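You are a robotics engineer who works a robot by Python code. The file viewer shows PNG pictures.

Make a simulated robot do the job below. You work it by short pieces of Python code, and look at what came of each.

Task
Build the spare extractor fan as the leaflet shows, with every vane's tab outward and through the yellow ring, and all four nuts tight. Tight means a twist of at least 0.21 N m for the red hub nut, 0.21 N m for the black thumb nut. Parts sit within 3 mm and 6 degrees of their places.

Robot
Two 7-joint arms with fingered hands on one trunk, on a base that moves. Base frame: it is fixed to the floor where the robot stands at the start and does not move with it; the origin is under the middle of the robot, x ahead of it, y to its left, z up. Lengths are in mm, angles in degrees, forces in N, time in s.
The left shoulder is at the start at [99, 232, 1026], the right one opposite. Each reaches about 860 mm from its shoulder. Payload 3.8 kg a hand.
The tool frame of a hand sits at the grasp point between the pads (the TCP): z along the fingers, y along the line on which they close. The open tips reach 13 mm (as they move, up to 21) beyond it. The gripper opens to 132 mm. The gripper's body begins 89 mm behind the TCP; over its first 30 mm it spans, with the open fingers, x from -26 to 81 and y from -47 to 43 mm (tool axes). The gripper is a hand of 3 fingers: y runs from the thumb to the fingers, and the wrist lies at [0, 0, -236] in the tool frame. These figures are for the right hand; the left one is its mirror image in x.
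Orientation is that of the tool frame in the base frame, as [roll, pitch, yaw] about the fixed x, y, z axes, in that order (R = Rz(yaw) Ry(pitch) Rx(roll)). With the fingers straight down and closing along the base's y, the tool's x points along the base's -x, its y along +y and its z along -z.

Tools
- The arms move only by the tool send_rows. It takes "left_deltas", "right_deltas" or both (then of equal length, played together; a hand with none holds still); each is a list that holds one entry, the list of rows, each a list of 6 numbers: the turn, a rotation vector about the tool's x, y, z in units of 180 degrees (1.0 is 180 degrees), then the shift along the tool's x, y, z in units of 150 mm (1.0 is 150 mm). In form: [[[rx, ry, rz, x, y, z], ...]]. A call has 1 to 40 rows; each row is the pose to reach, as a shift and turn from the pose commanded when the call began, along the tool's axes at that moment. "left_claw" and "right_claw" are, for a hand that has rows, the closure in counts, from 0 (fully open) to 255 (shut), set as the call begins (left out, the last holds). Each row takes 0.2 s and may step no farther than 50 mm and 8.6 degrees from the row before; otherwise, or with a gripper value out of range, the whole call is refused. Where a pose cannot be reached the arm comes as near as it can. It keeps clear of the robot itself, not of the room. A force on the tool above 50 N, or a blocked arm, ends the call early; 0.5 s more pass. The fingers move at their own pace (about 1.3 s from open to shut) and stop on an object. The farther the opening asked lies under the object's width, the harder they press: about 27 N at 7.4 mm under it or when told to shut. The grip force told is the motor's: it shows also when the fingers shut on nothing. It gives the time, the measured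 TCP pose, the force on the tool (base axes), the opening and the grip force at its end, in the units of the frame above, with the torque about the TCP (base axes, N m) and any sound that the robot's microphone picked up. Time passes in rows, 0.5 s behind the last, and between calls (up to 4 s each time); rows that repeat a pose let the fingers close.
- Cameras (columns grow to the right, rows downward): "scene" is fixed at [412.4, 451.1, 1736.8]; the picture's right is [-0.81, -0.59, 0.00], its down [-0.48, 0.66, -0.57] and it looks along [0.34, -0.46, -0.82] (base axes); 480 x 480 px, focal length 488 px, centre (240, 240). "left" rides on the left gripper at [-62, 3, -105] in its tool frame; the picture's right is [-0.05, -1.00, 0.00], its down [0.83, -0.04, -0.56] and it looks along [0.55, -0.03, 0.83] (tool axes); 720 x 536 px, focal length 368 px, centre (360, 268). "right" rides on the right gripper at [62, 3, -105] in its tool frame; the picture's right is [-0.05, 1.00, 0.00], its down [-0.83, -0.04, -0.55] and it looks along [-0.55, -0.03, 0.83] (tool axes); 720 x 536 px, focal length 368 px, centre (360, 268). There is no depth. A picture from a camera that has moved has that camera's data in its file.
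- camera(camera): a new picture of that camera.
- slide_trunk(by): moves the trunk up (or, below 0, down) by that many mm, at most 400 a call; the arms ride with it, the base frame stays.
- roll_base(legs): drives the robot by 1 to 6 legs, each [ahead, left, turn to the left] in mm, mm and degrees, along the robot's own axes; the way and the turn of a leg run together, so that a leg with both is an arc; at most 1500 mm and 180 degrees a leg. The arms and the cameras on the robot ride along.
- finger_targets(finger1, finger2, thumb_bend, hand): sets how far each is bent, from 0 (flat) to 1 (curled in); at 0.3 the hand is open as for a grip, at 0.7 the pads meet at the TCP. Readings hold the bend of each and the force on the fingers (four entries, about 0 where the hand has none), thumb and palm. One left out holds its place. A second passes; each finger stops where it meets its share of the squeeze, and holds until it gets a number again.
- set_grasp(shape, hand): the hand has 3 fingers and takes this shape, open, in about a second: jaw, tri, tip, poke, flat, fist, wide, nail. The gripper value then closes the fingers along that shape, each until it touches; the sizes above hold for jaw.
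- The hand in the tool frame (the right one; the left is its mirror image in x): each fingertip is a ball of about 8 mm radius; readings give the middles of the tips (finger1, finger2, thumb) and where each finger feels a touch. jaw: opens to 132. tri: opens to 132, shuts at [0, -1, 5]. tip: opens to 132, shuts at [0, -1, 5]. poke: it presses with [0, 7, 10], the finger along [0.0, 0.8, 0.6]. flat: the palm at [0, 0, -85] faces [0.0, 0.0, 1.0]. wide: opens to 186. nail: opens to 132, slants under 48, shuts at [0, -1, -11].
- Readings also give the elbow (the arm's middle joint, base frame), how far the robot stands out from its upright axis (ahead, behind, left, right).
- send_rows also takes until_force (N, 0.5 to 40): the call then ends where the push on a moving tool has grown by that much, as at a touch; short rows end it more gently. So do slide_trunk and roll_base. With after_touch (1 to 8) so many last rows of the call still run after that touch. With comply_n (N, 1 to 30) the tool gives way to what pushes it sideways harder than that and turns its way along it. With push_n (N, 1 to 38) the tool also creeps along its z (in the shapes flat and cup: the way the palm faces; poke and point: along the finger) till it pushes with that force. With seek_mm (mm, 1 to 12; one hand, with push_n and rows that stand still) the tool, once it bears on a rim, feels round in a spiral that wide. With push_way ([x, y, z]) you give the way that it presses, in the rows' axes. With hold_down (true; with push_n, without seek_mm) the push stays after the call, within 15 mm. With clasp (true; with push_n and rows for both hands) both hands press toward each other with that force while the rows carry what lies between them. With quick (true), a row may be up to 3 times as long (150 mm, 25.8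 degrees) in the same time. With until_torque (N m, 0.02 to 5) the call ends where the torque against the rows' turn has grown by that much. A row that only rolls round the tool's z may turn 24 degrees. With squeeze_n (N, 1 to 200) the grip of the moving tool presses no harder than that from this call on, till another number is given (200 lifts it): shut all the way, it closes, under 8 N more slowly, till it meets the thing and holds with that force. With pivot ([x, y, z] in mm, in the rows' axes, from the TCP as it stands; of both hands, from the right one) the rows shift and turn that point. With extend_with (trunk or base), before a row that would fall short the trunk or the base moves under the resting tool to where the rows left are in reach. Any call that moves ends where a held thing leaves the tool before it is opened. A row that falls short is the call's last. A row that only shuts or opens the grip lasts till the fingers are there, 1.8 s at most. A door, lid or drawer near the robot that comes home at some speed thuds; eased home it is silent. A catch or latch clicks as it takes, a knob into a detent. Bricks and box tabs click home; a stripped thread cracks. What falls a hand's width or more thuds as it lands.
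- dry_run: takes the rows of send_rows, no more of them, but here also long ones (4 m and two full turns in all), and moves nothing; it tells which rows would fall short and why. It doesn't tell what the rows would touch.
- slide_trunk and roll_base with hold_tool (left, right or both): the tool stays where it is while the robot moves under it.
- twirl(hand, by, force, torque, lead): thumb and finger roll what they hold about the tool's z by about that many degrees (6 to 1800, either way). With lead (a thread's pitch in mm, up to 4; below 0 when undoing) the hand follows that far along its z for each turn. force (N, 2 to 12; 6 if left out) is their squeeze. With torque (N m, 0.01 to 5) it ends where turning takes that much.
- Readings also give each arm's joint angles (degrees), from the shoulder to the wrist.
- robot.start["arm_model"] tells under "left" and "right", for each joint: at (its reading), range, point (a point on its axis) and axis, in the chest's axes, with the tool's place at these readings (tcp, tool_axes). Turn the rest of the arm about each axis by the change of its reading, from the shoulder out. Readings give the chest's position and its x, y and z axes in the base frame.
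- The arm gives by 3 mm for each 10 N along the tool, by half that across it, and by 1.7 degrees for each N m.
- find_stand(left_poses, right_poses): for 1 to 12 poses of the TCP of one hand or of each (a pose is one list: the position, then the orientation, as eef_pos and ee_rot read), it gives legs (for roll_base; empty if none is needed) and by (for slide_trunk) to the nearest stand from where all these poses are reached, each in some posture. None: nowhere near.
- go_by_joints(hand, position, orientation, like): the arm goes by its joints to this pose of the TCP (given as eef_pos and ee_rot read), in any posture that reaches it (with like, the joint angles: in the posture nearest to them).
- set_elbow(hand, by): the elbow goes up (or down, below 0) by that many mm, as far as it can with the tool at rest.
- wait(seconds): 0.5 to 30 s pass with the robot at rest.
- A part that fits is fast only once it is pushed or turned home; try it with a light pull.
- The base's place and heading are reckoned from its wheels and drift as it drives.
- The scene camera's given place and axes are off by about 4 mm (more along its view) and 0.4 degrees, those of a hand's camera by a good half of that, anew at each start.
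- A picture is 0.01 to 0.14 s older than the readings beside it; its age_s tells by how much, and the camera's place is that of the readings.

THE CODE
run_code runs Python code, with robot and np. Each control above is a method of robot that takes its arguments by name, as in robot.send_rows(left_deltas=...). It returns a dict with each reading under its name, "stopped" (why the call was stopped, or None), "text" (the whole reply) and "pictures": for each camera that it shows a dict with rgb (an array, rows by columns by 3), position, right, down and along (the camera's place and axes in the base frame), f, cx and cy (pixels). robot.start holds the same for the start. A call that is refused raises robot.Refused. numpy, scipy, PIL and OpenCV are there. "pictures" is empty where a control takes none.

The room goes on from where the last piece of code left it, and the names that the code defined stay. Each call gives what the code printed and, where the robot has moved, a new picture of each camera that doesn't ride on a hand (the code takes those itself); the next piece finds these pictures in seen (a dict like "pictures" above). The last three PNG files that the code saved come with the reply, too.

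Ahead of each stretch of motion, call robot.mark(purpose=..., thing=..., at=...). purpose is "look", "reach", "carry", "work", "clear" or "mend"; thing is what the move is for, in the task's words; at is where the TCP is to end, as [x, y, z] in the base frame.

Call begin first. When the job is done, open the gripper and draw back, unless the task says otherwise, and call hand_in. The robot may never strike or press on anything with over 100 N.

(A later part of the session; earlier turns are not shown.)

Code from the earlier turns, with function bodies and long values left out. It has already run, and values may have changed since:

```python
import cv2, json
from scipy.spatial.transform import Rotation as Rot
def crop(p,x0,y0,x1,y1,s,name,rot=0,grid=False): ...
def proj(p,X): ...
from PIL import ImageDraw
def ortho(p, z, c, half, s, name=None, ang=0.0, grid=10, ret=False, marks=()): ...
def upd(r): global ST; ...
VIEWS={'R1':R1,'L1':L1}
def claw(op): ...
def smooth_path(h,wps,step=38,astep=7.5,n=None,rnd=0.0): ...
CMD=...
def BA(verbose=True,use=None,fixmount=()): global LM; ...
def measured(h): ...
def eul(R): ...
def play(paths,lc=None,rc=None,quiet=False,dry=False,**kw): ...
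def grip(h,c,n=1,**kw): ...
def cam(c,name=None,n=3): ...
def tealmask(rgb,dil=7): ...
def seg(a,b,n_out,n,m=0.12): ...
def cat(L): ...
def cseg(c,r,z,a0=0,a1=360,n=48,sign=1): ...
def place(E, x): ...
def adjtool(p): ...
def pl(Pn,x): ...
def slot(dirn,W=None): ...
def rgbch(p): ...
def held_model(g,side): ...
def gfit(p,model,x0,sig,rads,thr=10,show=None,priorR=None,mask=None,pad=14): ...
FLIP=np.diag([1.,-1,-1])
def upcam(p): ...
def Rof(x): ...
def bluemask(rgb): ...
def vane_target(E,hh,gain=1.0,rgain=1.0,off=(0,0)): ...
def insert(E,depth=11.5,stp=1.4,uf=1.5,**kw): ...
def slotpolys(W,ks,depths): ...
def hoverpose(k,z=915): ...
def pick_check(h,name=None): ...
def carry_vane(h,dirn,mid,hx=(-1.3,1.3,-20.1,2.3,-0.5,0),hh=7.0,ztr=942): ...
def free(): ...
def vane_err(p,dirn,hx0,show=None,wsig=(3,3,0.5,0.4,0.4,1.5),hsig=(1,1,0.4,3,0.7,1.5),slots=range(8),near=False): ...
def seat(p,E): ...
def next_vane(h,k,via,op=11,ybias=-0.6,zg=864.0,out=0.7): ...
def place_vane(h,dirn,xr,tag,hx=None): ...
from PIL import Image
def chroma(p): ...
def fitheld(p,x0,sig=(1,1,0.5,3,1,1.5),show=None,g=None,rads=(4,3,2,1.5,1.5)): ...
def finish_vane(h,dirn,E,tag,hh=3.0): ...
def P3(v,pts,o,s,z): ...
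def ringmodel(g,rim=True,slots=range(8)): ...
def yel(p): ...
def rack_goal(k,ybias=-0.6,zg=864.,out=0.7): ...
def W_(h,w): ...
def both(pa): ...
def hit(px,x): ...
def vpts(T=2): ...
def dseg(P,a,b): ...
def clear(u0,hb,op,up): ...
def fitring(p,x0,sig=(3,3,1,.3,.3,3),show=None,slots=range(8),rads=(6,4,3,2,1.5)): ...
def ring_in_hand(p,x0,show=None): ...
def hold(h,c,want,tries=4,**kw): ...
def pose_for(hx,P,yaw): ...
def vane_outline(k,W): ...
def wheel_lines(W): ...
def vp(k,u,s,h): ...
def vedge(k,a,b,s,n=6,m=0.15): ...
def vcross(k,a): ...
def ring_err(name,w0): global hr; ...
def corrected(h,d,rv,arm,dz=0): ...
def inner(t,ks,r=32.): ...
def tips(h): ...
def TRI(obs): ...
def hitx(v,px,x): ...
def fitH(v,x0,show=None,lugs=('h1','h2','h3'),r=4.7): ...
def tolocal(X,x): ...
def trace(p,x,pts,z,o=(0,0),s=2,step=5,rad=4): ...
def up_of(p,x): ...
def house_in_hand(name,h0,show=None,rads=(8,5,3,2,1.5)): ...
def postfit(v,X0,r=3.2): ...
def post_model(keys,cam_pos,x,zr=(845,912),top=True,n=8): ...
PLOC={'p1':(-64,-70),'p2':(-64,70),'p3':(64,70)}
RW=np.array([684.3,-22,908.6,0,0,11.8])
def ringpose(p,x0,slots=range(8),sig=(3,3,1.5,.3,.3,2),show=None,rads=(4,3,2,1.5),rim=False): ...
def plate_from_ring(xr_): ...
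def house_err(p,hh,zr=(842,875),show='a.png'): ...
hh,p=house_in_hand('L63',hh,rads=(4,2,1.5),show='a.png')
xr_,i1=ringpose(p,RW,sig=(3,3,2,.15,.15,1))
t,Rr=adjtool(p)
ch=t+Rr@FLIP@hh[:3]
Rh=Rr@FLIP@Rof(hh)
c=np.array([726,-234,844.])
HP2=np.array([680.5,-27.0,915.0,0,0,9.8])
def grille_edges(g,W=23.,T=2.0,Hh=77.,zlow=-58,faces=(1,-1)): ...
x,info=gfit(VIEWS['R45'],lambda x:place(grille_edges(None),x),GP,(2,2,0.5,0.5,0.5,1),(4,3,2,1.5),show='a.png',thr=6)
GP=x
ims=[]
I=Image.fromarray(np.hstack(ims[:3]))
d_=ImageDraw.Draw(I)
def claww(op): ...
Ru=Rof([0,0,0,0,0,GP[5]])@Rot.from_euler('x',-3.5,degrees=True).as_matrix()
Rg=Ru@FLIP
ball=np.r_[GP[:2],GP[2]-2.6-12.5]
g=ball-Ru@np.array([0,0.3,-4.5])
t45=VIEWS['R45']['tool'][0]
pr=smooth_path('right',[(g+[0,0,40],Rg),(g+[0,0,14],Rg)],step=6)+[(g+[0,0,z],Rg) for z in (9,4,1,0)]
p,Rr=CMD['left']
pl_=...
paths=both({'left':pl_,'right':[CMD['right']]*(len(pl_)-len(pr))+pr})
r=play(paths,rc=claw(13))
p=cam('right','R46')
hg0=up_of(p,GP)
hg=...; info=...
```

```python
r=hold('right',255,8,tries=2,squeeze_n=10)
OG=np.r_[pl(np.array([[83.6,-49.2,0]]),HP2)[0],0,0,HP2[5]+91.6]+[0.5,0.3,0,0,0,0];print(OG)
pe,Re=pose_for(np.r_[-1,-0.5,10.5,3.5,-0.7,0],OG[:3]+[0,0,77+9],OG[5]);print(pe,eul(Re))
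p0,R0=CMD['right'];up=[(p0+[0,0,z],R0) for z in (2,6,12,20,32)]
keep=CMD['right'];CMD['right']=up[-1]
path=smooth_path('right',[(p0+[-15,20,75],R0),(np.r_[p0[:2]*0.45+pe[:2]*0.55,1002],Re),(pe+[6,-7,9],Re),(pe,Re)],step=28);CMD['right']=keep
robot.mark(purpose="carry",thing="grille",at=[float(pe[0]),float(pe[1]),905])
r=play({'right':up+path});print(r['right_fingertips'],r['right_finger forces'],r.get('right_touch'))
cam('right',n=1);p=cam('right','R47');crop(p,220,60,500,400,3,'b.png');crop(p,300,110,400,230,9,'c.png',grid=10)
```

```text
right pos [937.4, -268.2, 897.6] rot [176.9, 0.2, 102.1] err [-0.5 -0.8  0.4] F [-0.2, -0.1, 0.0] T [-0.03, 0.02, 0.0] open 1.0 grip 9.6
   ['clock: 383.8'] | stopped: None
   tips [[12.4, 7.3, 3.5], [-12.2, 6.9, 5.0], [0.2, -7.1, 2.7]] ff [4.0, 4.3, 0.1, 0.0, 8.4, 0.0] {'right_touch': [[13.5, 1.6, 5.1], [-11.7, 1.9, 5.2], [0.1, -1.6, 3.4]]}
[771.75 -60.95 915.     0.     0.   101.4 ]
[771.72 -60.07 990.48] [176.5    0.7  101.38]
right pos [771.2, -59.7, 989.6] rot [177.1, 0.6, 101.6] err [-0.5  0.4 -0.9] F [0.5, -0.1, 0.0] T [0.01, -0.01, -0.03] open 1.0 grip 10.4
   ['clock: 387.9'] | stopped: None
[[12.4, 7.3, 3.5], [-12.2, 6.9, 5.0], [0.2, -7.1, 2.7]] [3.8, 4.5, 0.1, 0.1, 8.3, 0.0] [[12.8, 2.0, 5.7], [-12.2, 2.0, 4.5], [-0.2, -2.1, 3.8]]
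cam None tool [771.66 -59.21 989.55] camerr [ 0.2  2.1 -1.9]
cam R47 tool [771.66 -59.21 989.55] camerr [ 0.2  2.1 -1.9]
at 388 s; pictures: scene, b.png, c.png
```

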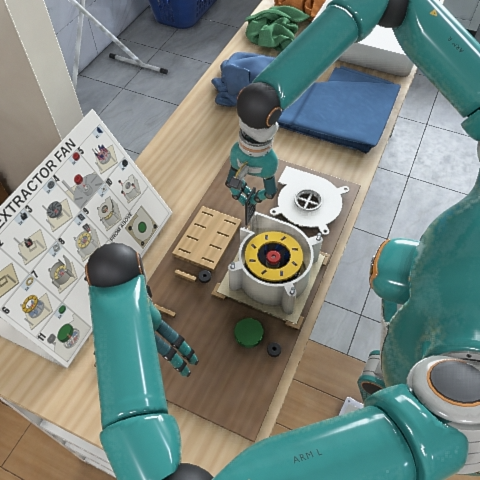

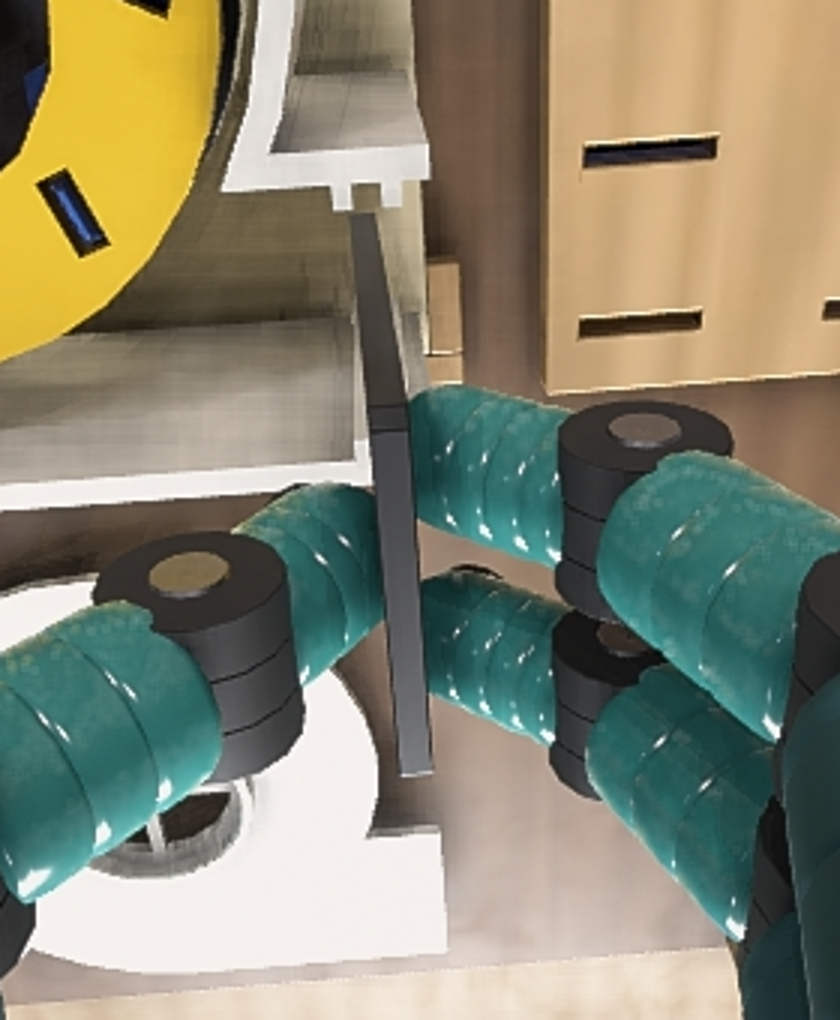

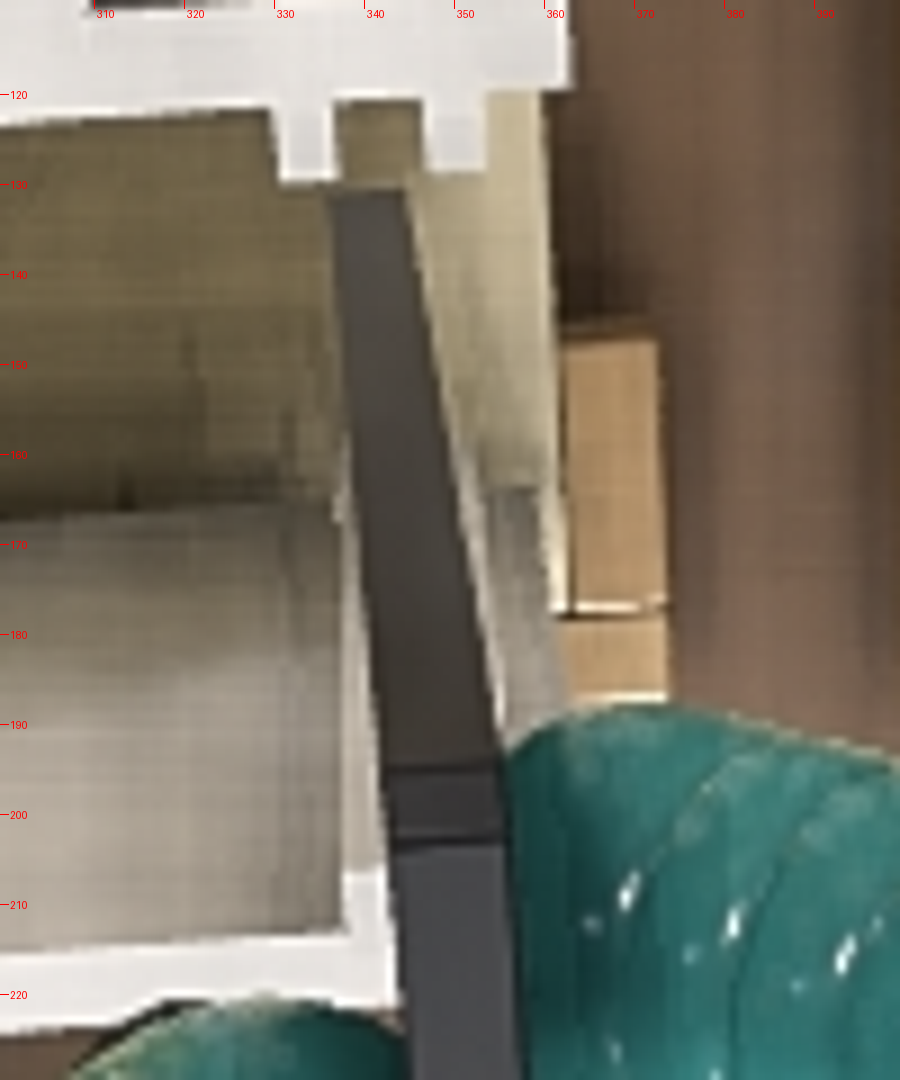

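```python
def outlet_model(W=23.5,g=2.35):
    z=(0,0,1);S=lambda a,b,n,m=0.2:seg((*a,0),(*b,0),z,n,m)
    L=[S((W,g+3),(W,22),10,0.1),S((W,-g),(W,g),3,0.25),S((W,-g-3),(W,-9.4),2,0.3),S((W+5,-9),(W+5,13),10,0.08),S((W,-9.5),(W+5,-9.5),3)]
    for s in (1,-1): L+=[S((W-4,s*g),(W,s*g),4),S((W-4,s*(g+3)),(W,s*(g+3)),4),S((W-4,s*g),(W-4,s*(g+3)),2,0.3)]
    L+=[S((-W,g+3),(-W,60),16,0.05),S((-W-5,25),(-W-5,60),10,0.05),S((-W,g+3),(-W+4,g+3),4),S((-W+4,g+3),(-W+4,g+1),2,0.3)]
    return cat(L)
OM=outlet_model()
def held_grille(W=22.9):
    return cat([grille_edges(None,W=W,zlow=-75),seg((W,-2,-75),(W,2,-75),(0,0,1),4,0.2),seg((W-2,-2,0),(W-2,2,0),(0,0,1),3,0.25)])
GM=held_grille()
def grille_err(name,hg0,og0,gsig=(1,1,0.4,2,1,1),rads=(5,3,2,1.5)):
    p=cam('right',name) if name not in VIEWS else VIEWS[name]
    hg,i1=gfit(upcam(p),lambda x:place(GM,x),hg0,gsig,rads,show='a.png',thr=6,mask=tealmask(p['rgb'],3))
    og,i2=gfit(p,lambda x:place(OM,x),og0,(2,2,1.5,.15,.15,1),(5,3,2,1.5),show='b.png',mask=tealmask(p['rgb'],3))
    t,Rr=adjtool(p);Ru=Rr@FLIP;Rg=Ru@Rof(hg);foot=t+Ru@hg[:3]+Rg@[0,0,-77.]
    dl=Rof(og).T@(foot-og[:3]);rv=Rot.from_matrix(Rof(og)@Rg.T).as_rotvec()
    print('held',hg,i1['n'],i1['mad'],i1['sd'].round(2),'\noutlet',og,i2['n'],i2['mad'],i2['sd'].round(2),'\nfoot (u,v,h)',dl,'corr',Rof(og).T@np.degrees(rv))
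    return foot-og[:3],rv,foot-t,hg,og
d,rv,arm,hg,og=grille_err('R47',[-1,-1.2,10.5,4.2,-0.7,0],OG)
```

```text
held [-1.14 -1.59 10.57  4.13 -0.29  0.72] 59 0.19 [0.15 0.06 0.3  0.11 0.12 0.19] 
outlet [771.98 -59.29 914.76   0.01   0.01 101.48] 80 0.18 [0.08 0.11 0.42 0.15 0.15 0.15] 
foot (u,v,h) [-1.41  0.61  8.46] corr [-0.98 -0.41 -0.77]
at 388 s; pictures: a.png, b.png
```

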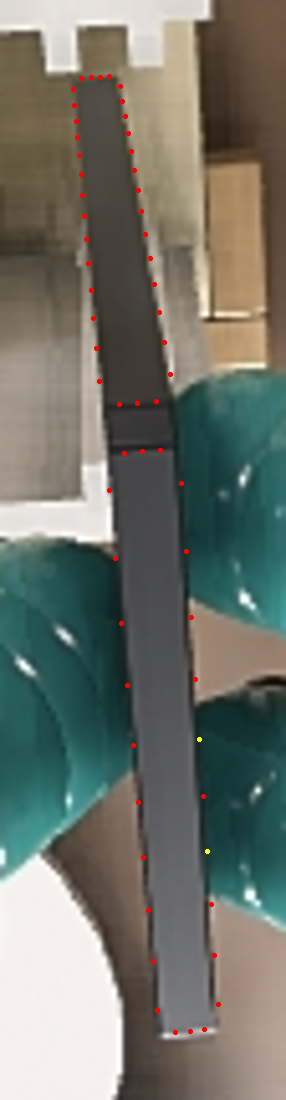

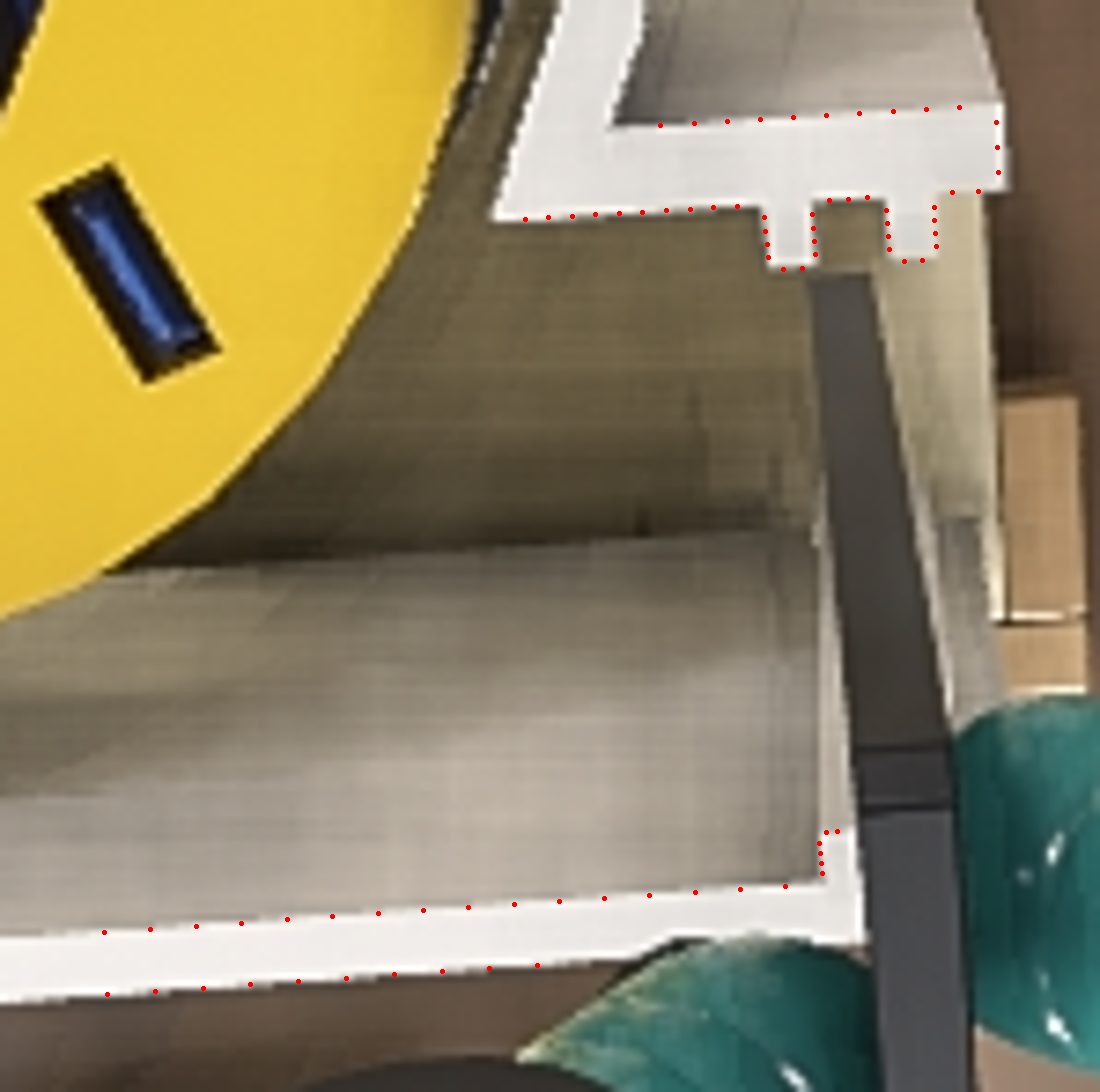

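```python
r=play({'right':[corrected('right',d*f,rv*f,arm,z) for f,z in ((0.6,2),(1,4.5),(1,6.0))]})
d,rv,arm,hg,og=grille_err('R48',hg,og,gsig=(.2,.5,.2,1,.3,.5),rads=(2,1.5))
crop(VIEWS['R48'],310,110,380,170,14,'c.png',grid=10)
```

```text
right pos [771.6, -59.3, 984.1] rot [175.6, 0.6, 100.8] err [ 0.6 -0.1 -0.4] F [0.0, 0.6, -0.8] T [0.0, -0.01, 0.02] open 1.0 grip 9.8
   ['clock: 388.8'] | stopped: None
cam R48 tool [771.48 -58.57 983.86] camerr [ 0.8  1.9 -1.4]
held [-1.13 -1.57 10.59  4.12 -0.27  0.72] 60 0.18 [0.09 0.05 0.17 0.11 0.1  0.18] 
outlet [771.87 -60.12 914.8    0.04   0.   101.57] 74 0.14 [0.08 0.12 0.43 0.15 0.15 0.15] 
foot (u,v,h) [ 0.24 -1.04  2.75] corr [ 0.28 -0.27  0.09]
at 389 s; pictures: scene, a.png, b.png, c.png
```

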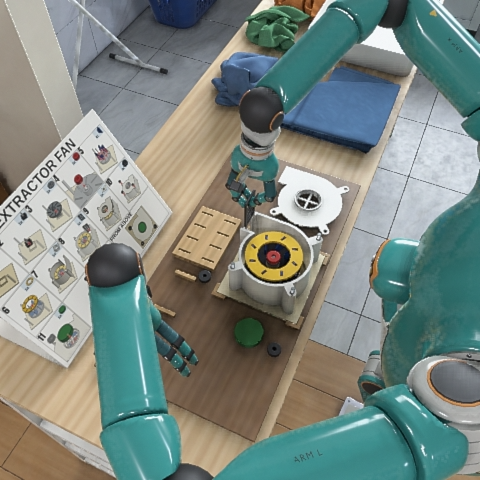

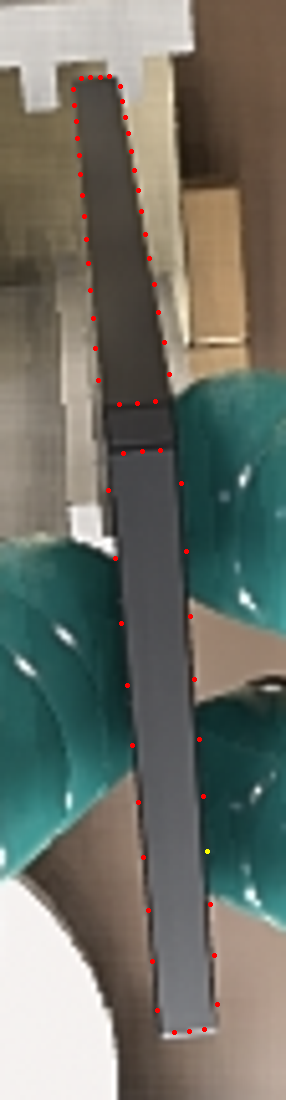

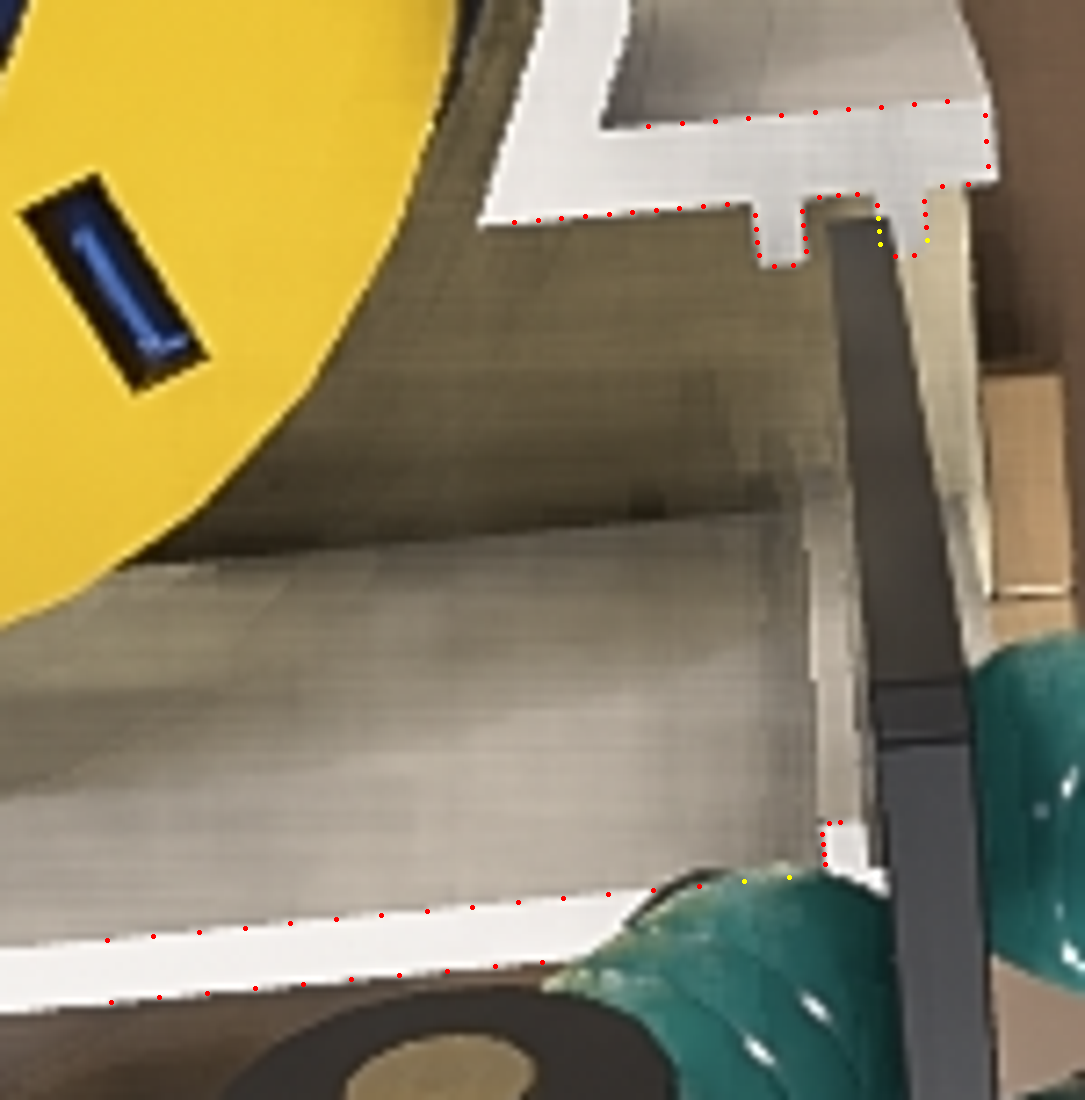

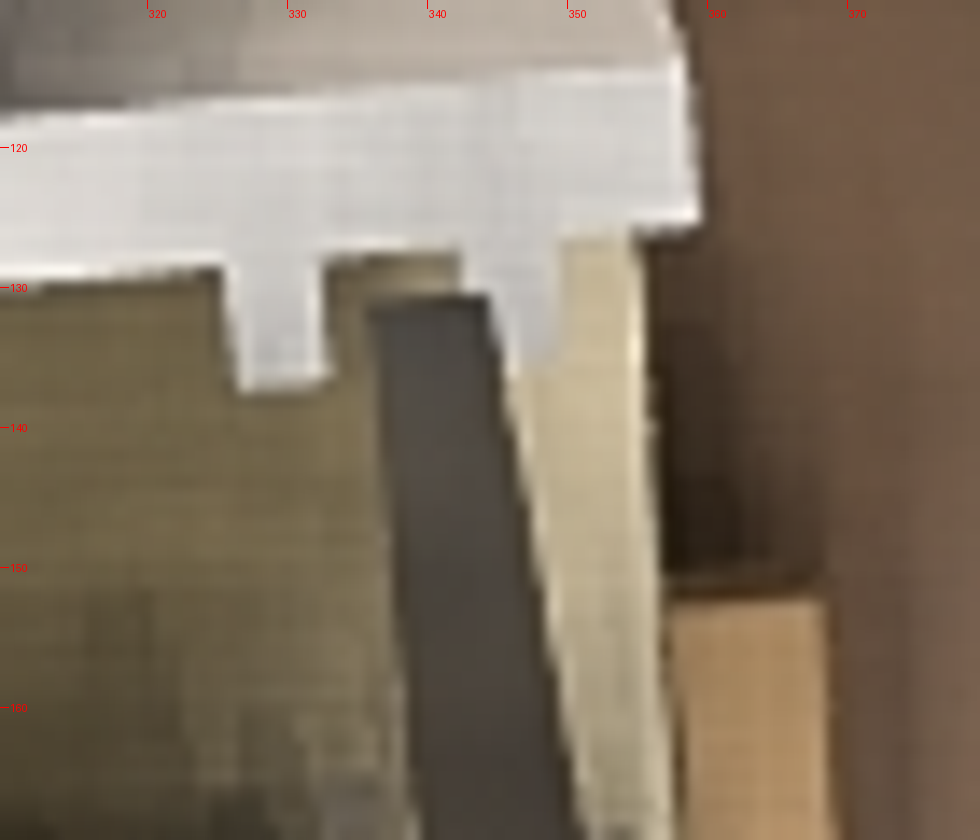

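```python
r=play({'right':[corrected('right',d,rv*0,arm,1.2)]})
d,rv,arm,hg,og=grille_err('R49',hg,og,gsig=(.2,.5,.2,1,.3,.5),rads=(2,1.5))
crop(VIEWS['R49'],310,110,380,170,14,'c.png',grid=10)
dl=Rof(og).T@d
if abs(dl[1])<0.4 and abs(dl[0])<1.2:
    z0=measured('right')[0][2]
    r=play({'right':[corrected('right',d*0.7,rv*0,arm,z) for z in (0.6,1.6,2.8,4.2,6,9)]},until_force=2)
    print('dz',z0-measured('right')[0][2])
    d,rv,arm,hg,og=grille_err('R50',hg,og,gsig=(.2,.5,.2,1,.3,.5),rads=(2,1.5));crop(VIEWS['R50'],310,110,380,170,14,'c.png',grid=10)
```

```text
right pos [769.7, -60.8, 982.3] rot [175.6, 0.6, 100.8] err [-0.4 -1.1 -1. ] F [0.2, -0.6, -1.1] T [-0.02, 0.03, -0.03] open 1.0 grip 10.3
   ['clock: 389.3'] | stopped: None
cam R49 tool [770.18 -59.52 982.64] camerr [ 0.5  1.3 -1.1]
held [-1.12 -1.56 10.6   4.14 -0.28  0.71] 59 0.16 [0.09 0.05 0.17 0.1  0.09 0.18] 
outlet [771.32 -60.31 914.56   0.05   0.01 101.6 ] 76 0.15 [0.08 0.11 0.43 0.15 0.15 0.15] 
foot (u,v,h) [-0.31 -0.1   1.78] corr [ 0.24 -0.26  0.15]
right pos [770.1, -59.6, 973.2] rot [175.6, 0.6, 100.8] err [-0.  -0.2 -0.7] F [-0.4, -1.0, -0.1] T [-0.02, 0.03, 0.02] open 1.0 grip 10.5
   ['clock: 390.9'] | stopped: None
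dz 9.099999999999909
cam R50 tool [769.91 -59.09 973.17] camerr [-0.6  0.9 -1.6]
held [-1.17 -1.56 10.65  4.07  0.2   0.74] 59 0.16 [0.09 0.05 0.17 0.11 0.1  0.17] 
outlet [770.98 -60.12 914.35   0.06   0.   101.67] 65 0.19 [0.14 0.14 0.62 0.15 0.15 0.25] 
foot (u,v,h) [-0.89 -0.11 -7.43] corr [ 0.13 -0.83  0.15]
at 391 s; pictures: scene, a.png, b.png, c.png
```

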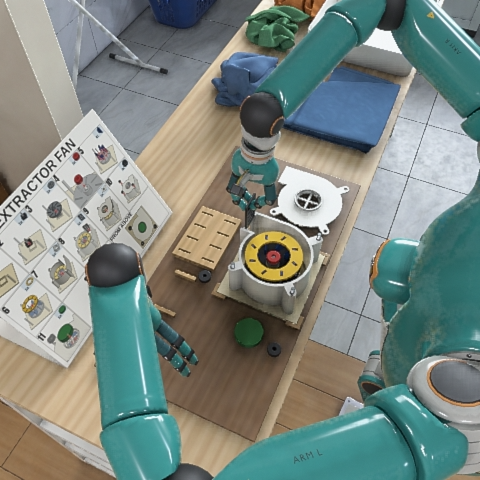

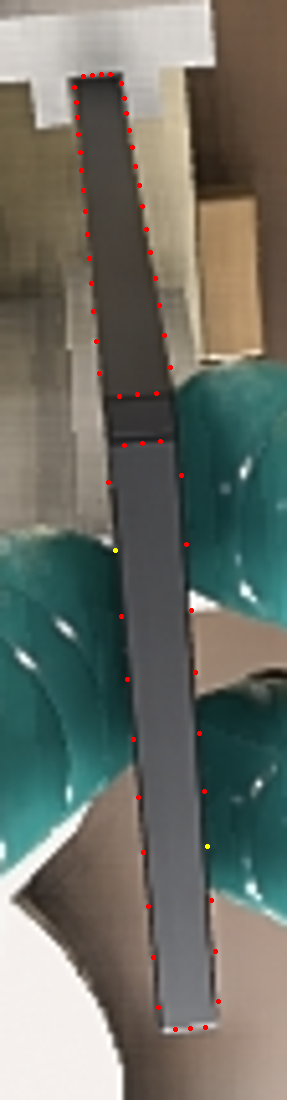

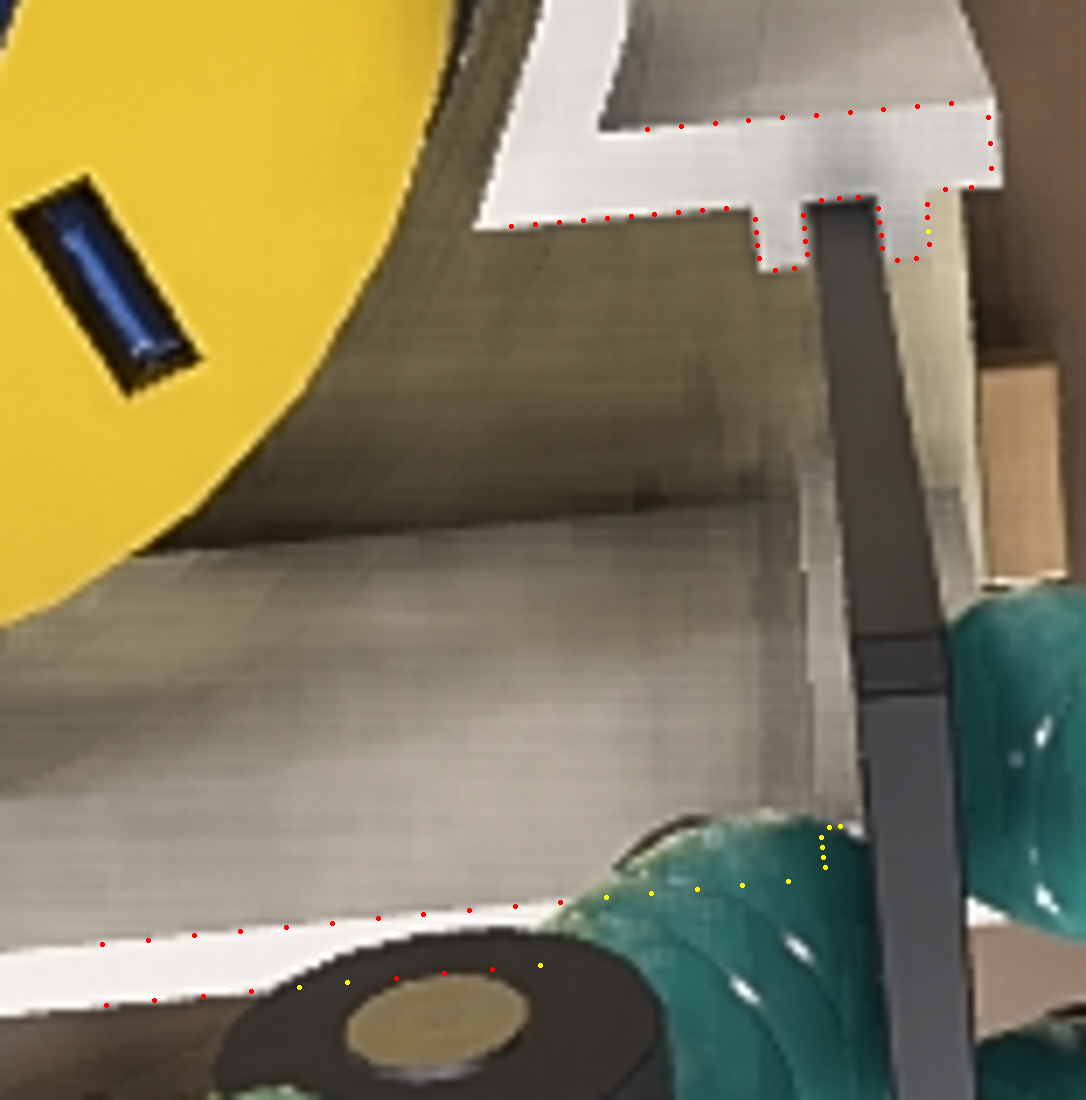

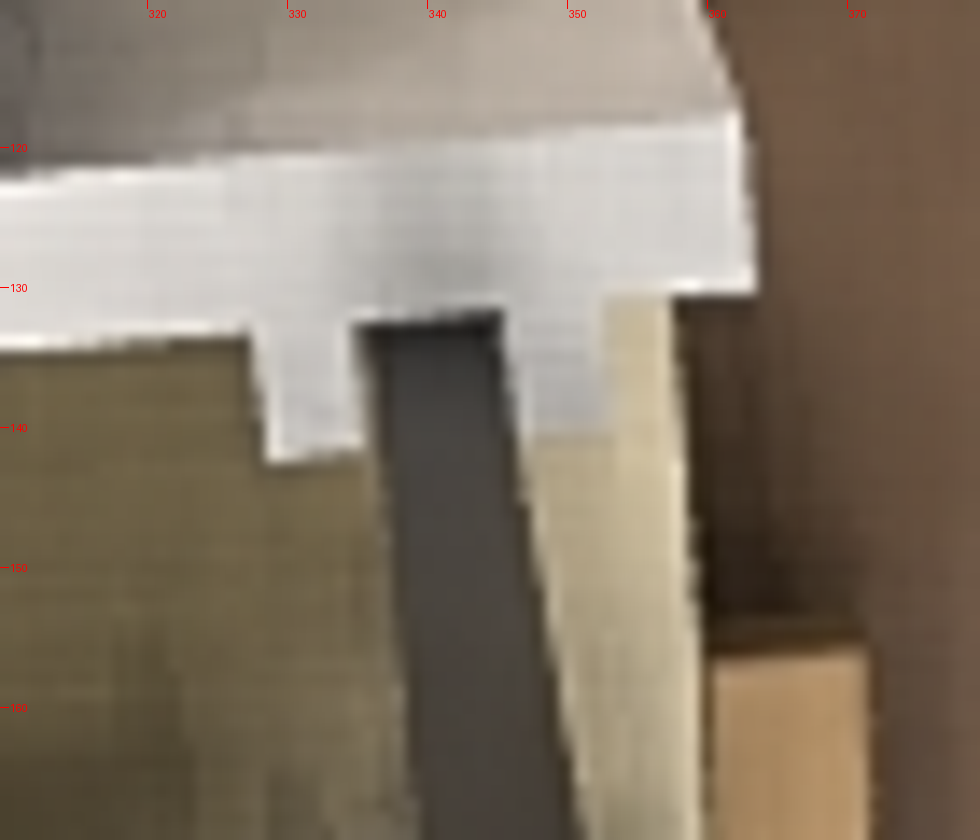

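```python
p0,R0=CMD['right'];z0=measured('right')[0][2];du=-0.5*R0[:,0]*[1,1,0]
zs=[2,6]+list(np.arange(11,52,5))+[55,59,63,66.5,69,70.6,71.6]
r=play({'right':[(p0+du*min(1,z/40)-[0,0,z],R0) for z in zs]},until_force=2.5)
print('dz',z0-measured('right')[0][2],r['right_finger forces'],r.get('right_touch'))
p=cam('right','R51');crop(p,220,60,500,400,3,'b.png')
```

```text
right pos [770.8, -58.7, 902.0] rot [175.6, 0.5, 100.8] err [ 0.3  1.2 -0.1] F [0.0, 0.8, 0.2] T [0.03, -0.06, 0.0] open 0.4 grip 9.9
   ['clock: 394.8'] | stopped: None
dz 71.20000000000005 [3.9, 5.4, 0.0, 0.0, 8.8, 0.0] [[13.6, 1.2, 5.3], [-12.2, 1.9, 3.9], [0.3, -2.3, 3.8]]
cam R51 tool [770.56 -58.75 901.87] camerr [ 0.   2.3 -0.6]
at 395 s; pictures: scene, b.png
```

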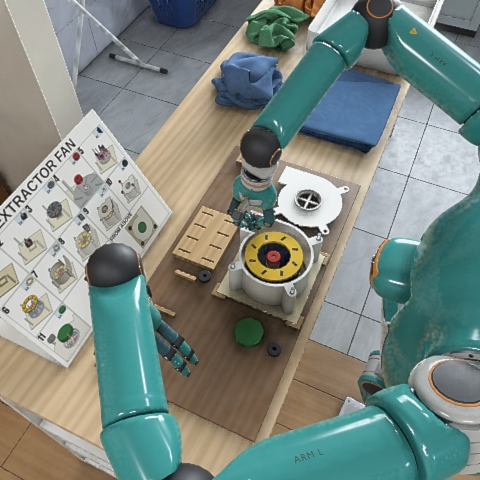

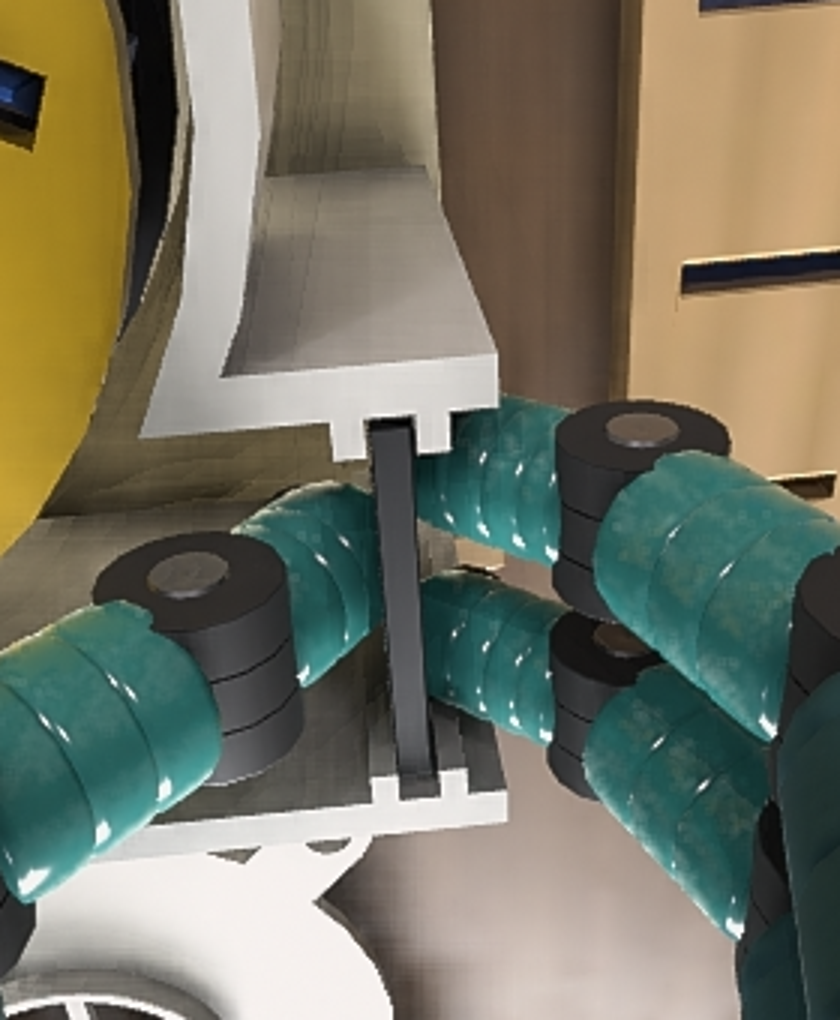

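```python
robot.mark(purpose="clear",thing="grille",at=[770.5,-59,950])
r=grip('right',claw(11))
p=cam('right','R52');hg2,i1=gfit(upcam(p),lambda x:place(cat([seg((-18,s*1.9,0),(18,s*1.9,0),(0,0,1),12,0.05) for s in(1,-1)]+[seg((-20.9,-2,0),(-20.9,2,0),(0,0,1),4,0.2)]),x),hg,(.3,1,2,.3,.2,1),(4,2,1.5),thr=6);print(hg,hg2)
CP=np.r_[(np.array(LM['covA'])+np.array(LM['covC']))[:2]/2,844.7,0,0,10.5]
def lugs(r=4.7,keys=PLOC): return cat([cseg(PLOC[k],r,0,n=16) for k in keys])
x,info=gfit(VIEWS['R25'],lambda x:place(lugs(keys=('p1','p3')),x),CP,(3,3,1,.2,.2,2),(5,3,2,1.5));print(x,info);CP=x
ortho(VIEWS['R25'],CP[2],CP[:2],100,5,'a.png',ang=CP[5])
crop(VIEWS['L45'],200,400,340,500,8,'b.png',rot=180)
crop(VIEWS['R26'],0,130,280,450,3.4,'c.png',grid=20)
```

```text
right pos [770.7, -58.7, 901.9] rot [175.6, 0.5, 100.8] err [ 0.2  1.2 -0.2] F [0.1, -0.3, 0.0] T [0.03, 0.01, 0.02] open 11.7 grip 0.1
   ['clock: 396.0'] | stopped: None
   tips [[12.1, 13.2, 5.0], [-12.4, 12.5, 4.7], [-0.4, -13.9, 4.1]] ff [0.1, 0.1, 0.0, 0.0, 0.0, 0.1] {}
cam R52 tool [770.48 -58.75 901.8 ] camerr [-0.1  2.3 -0.7]
[-1.17 -1.56 10.65  4.07  0.2   0.74] [-1.22 -1.75 10.85  4.07  0.21  0.13]
[ 723.78 -239.63  844.31    0.04   -0.02   10.44] {'n': 31, 'N': 32, 'mad': 0.08, 'sd': array([0.3 , 0.15, 0.54, 0.18, 0.19, 0.08])}
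at 396 s; pictures: scene, a.png, b.png, c.png
```

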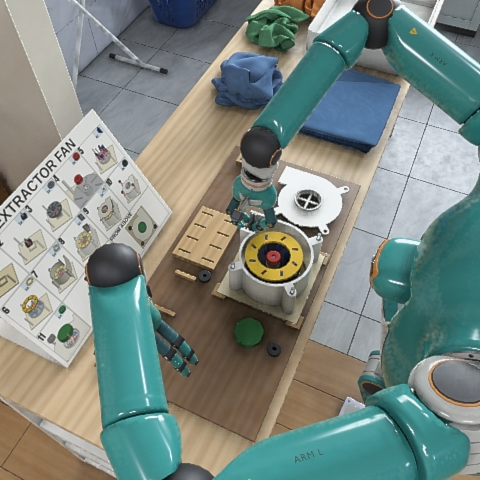

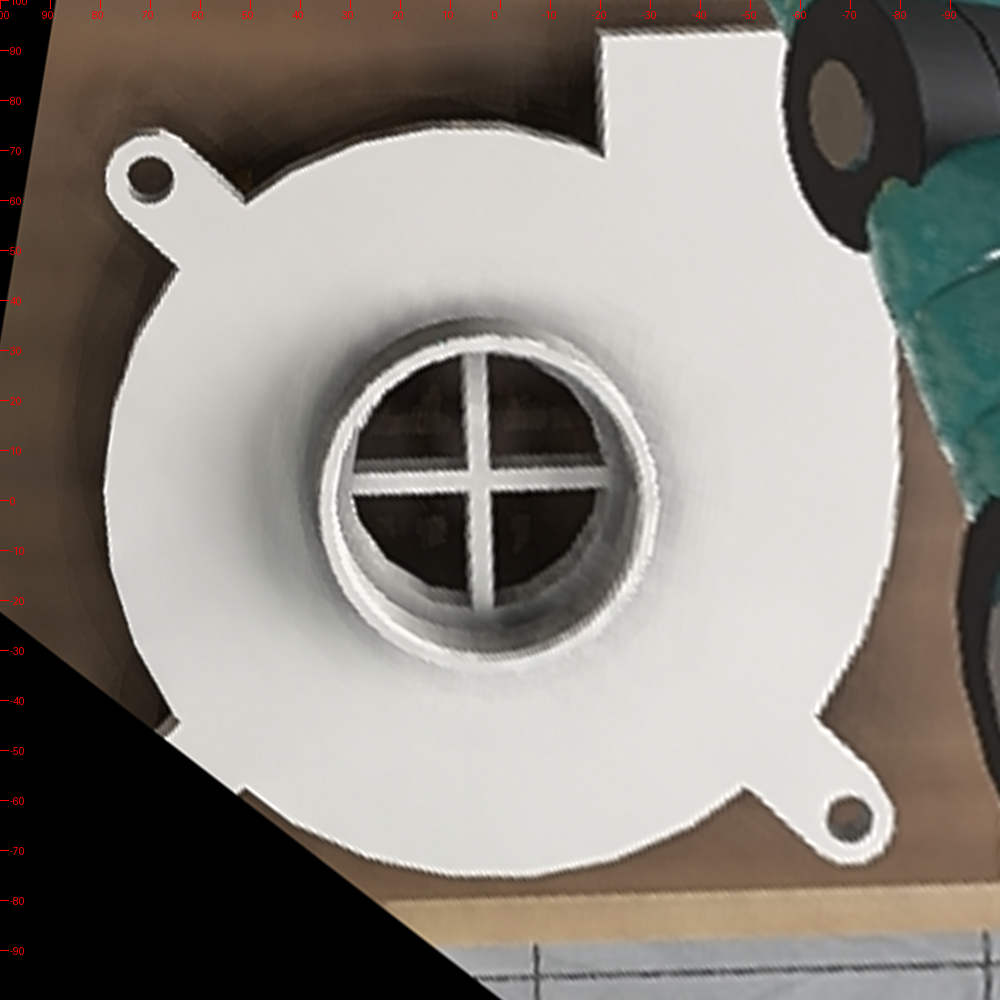

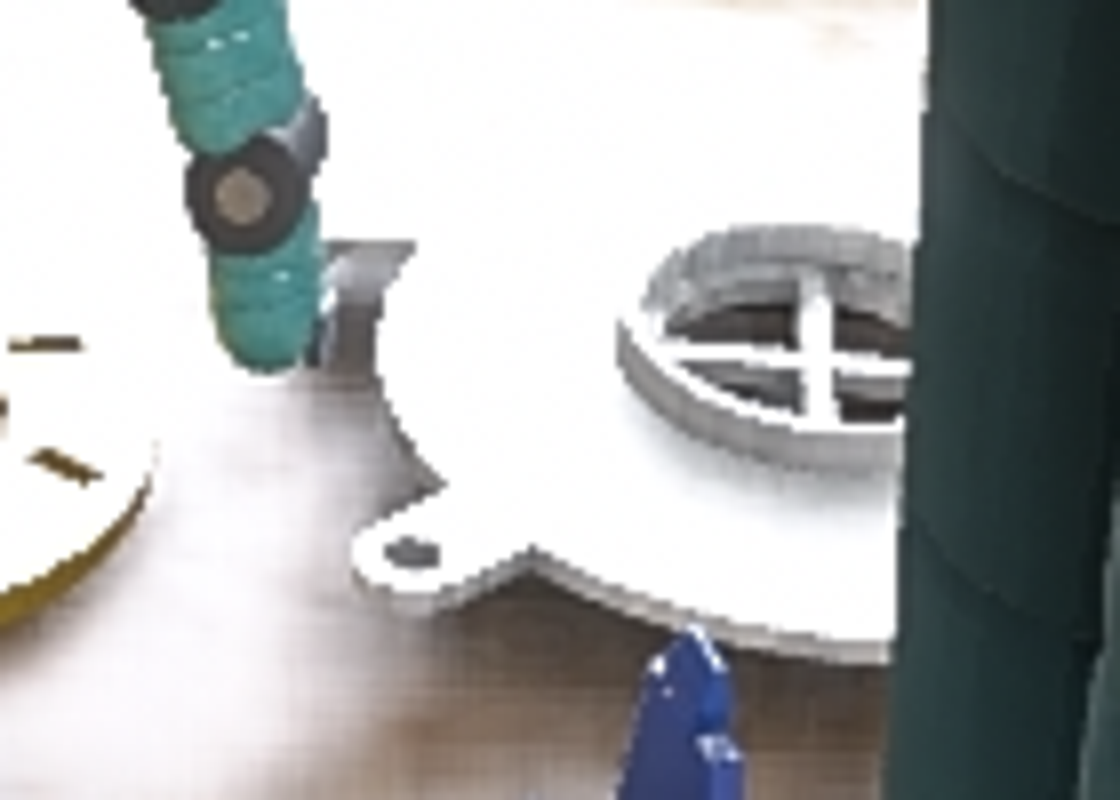

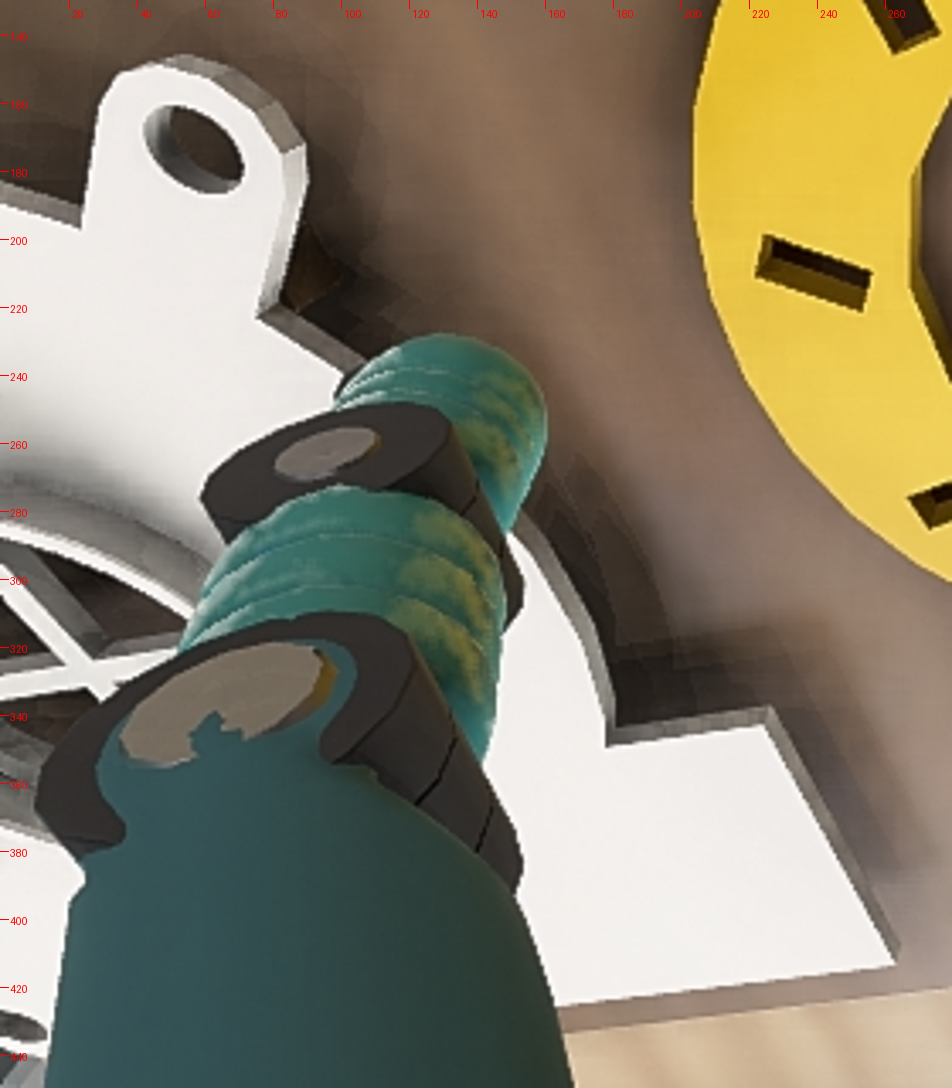

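```python
for v in ('R25','R20a','R22a','R47'):
    p=VIEWS[v];c=pl(np.array([[4,4,7.]]),CP);print(v,proj(p,c).round())
ortho(VIEWS['R25'],CP[2]+7,pl(np.array([[4,4,0.]]),CP)[0],40,13,'a.png',ang=CP[5],grid=5)
uv=proj(VIEWS['R22a'],c)[0].astype(int);crop(VIEWS['R22a'],uv[0]-70,uv[1]-50,uv[0]+70,uv[1]+50,8,'b.png',grid=10)
crop(VIEWS['L55'],40,110,190,240,7,'c.png',grid=10)
```

```text
R25 [[126. 181.]]
R20a [[301. 468.]]
R22a [[497. 450.]]
R47 [[267. 331.]]
at 396 s; pictures: a.png, b.png, c.png
```

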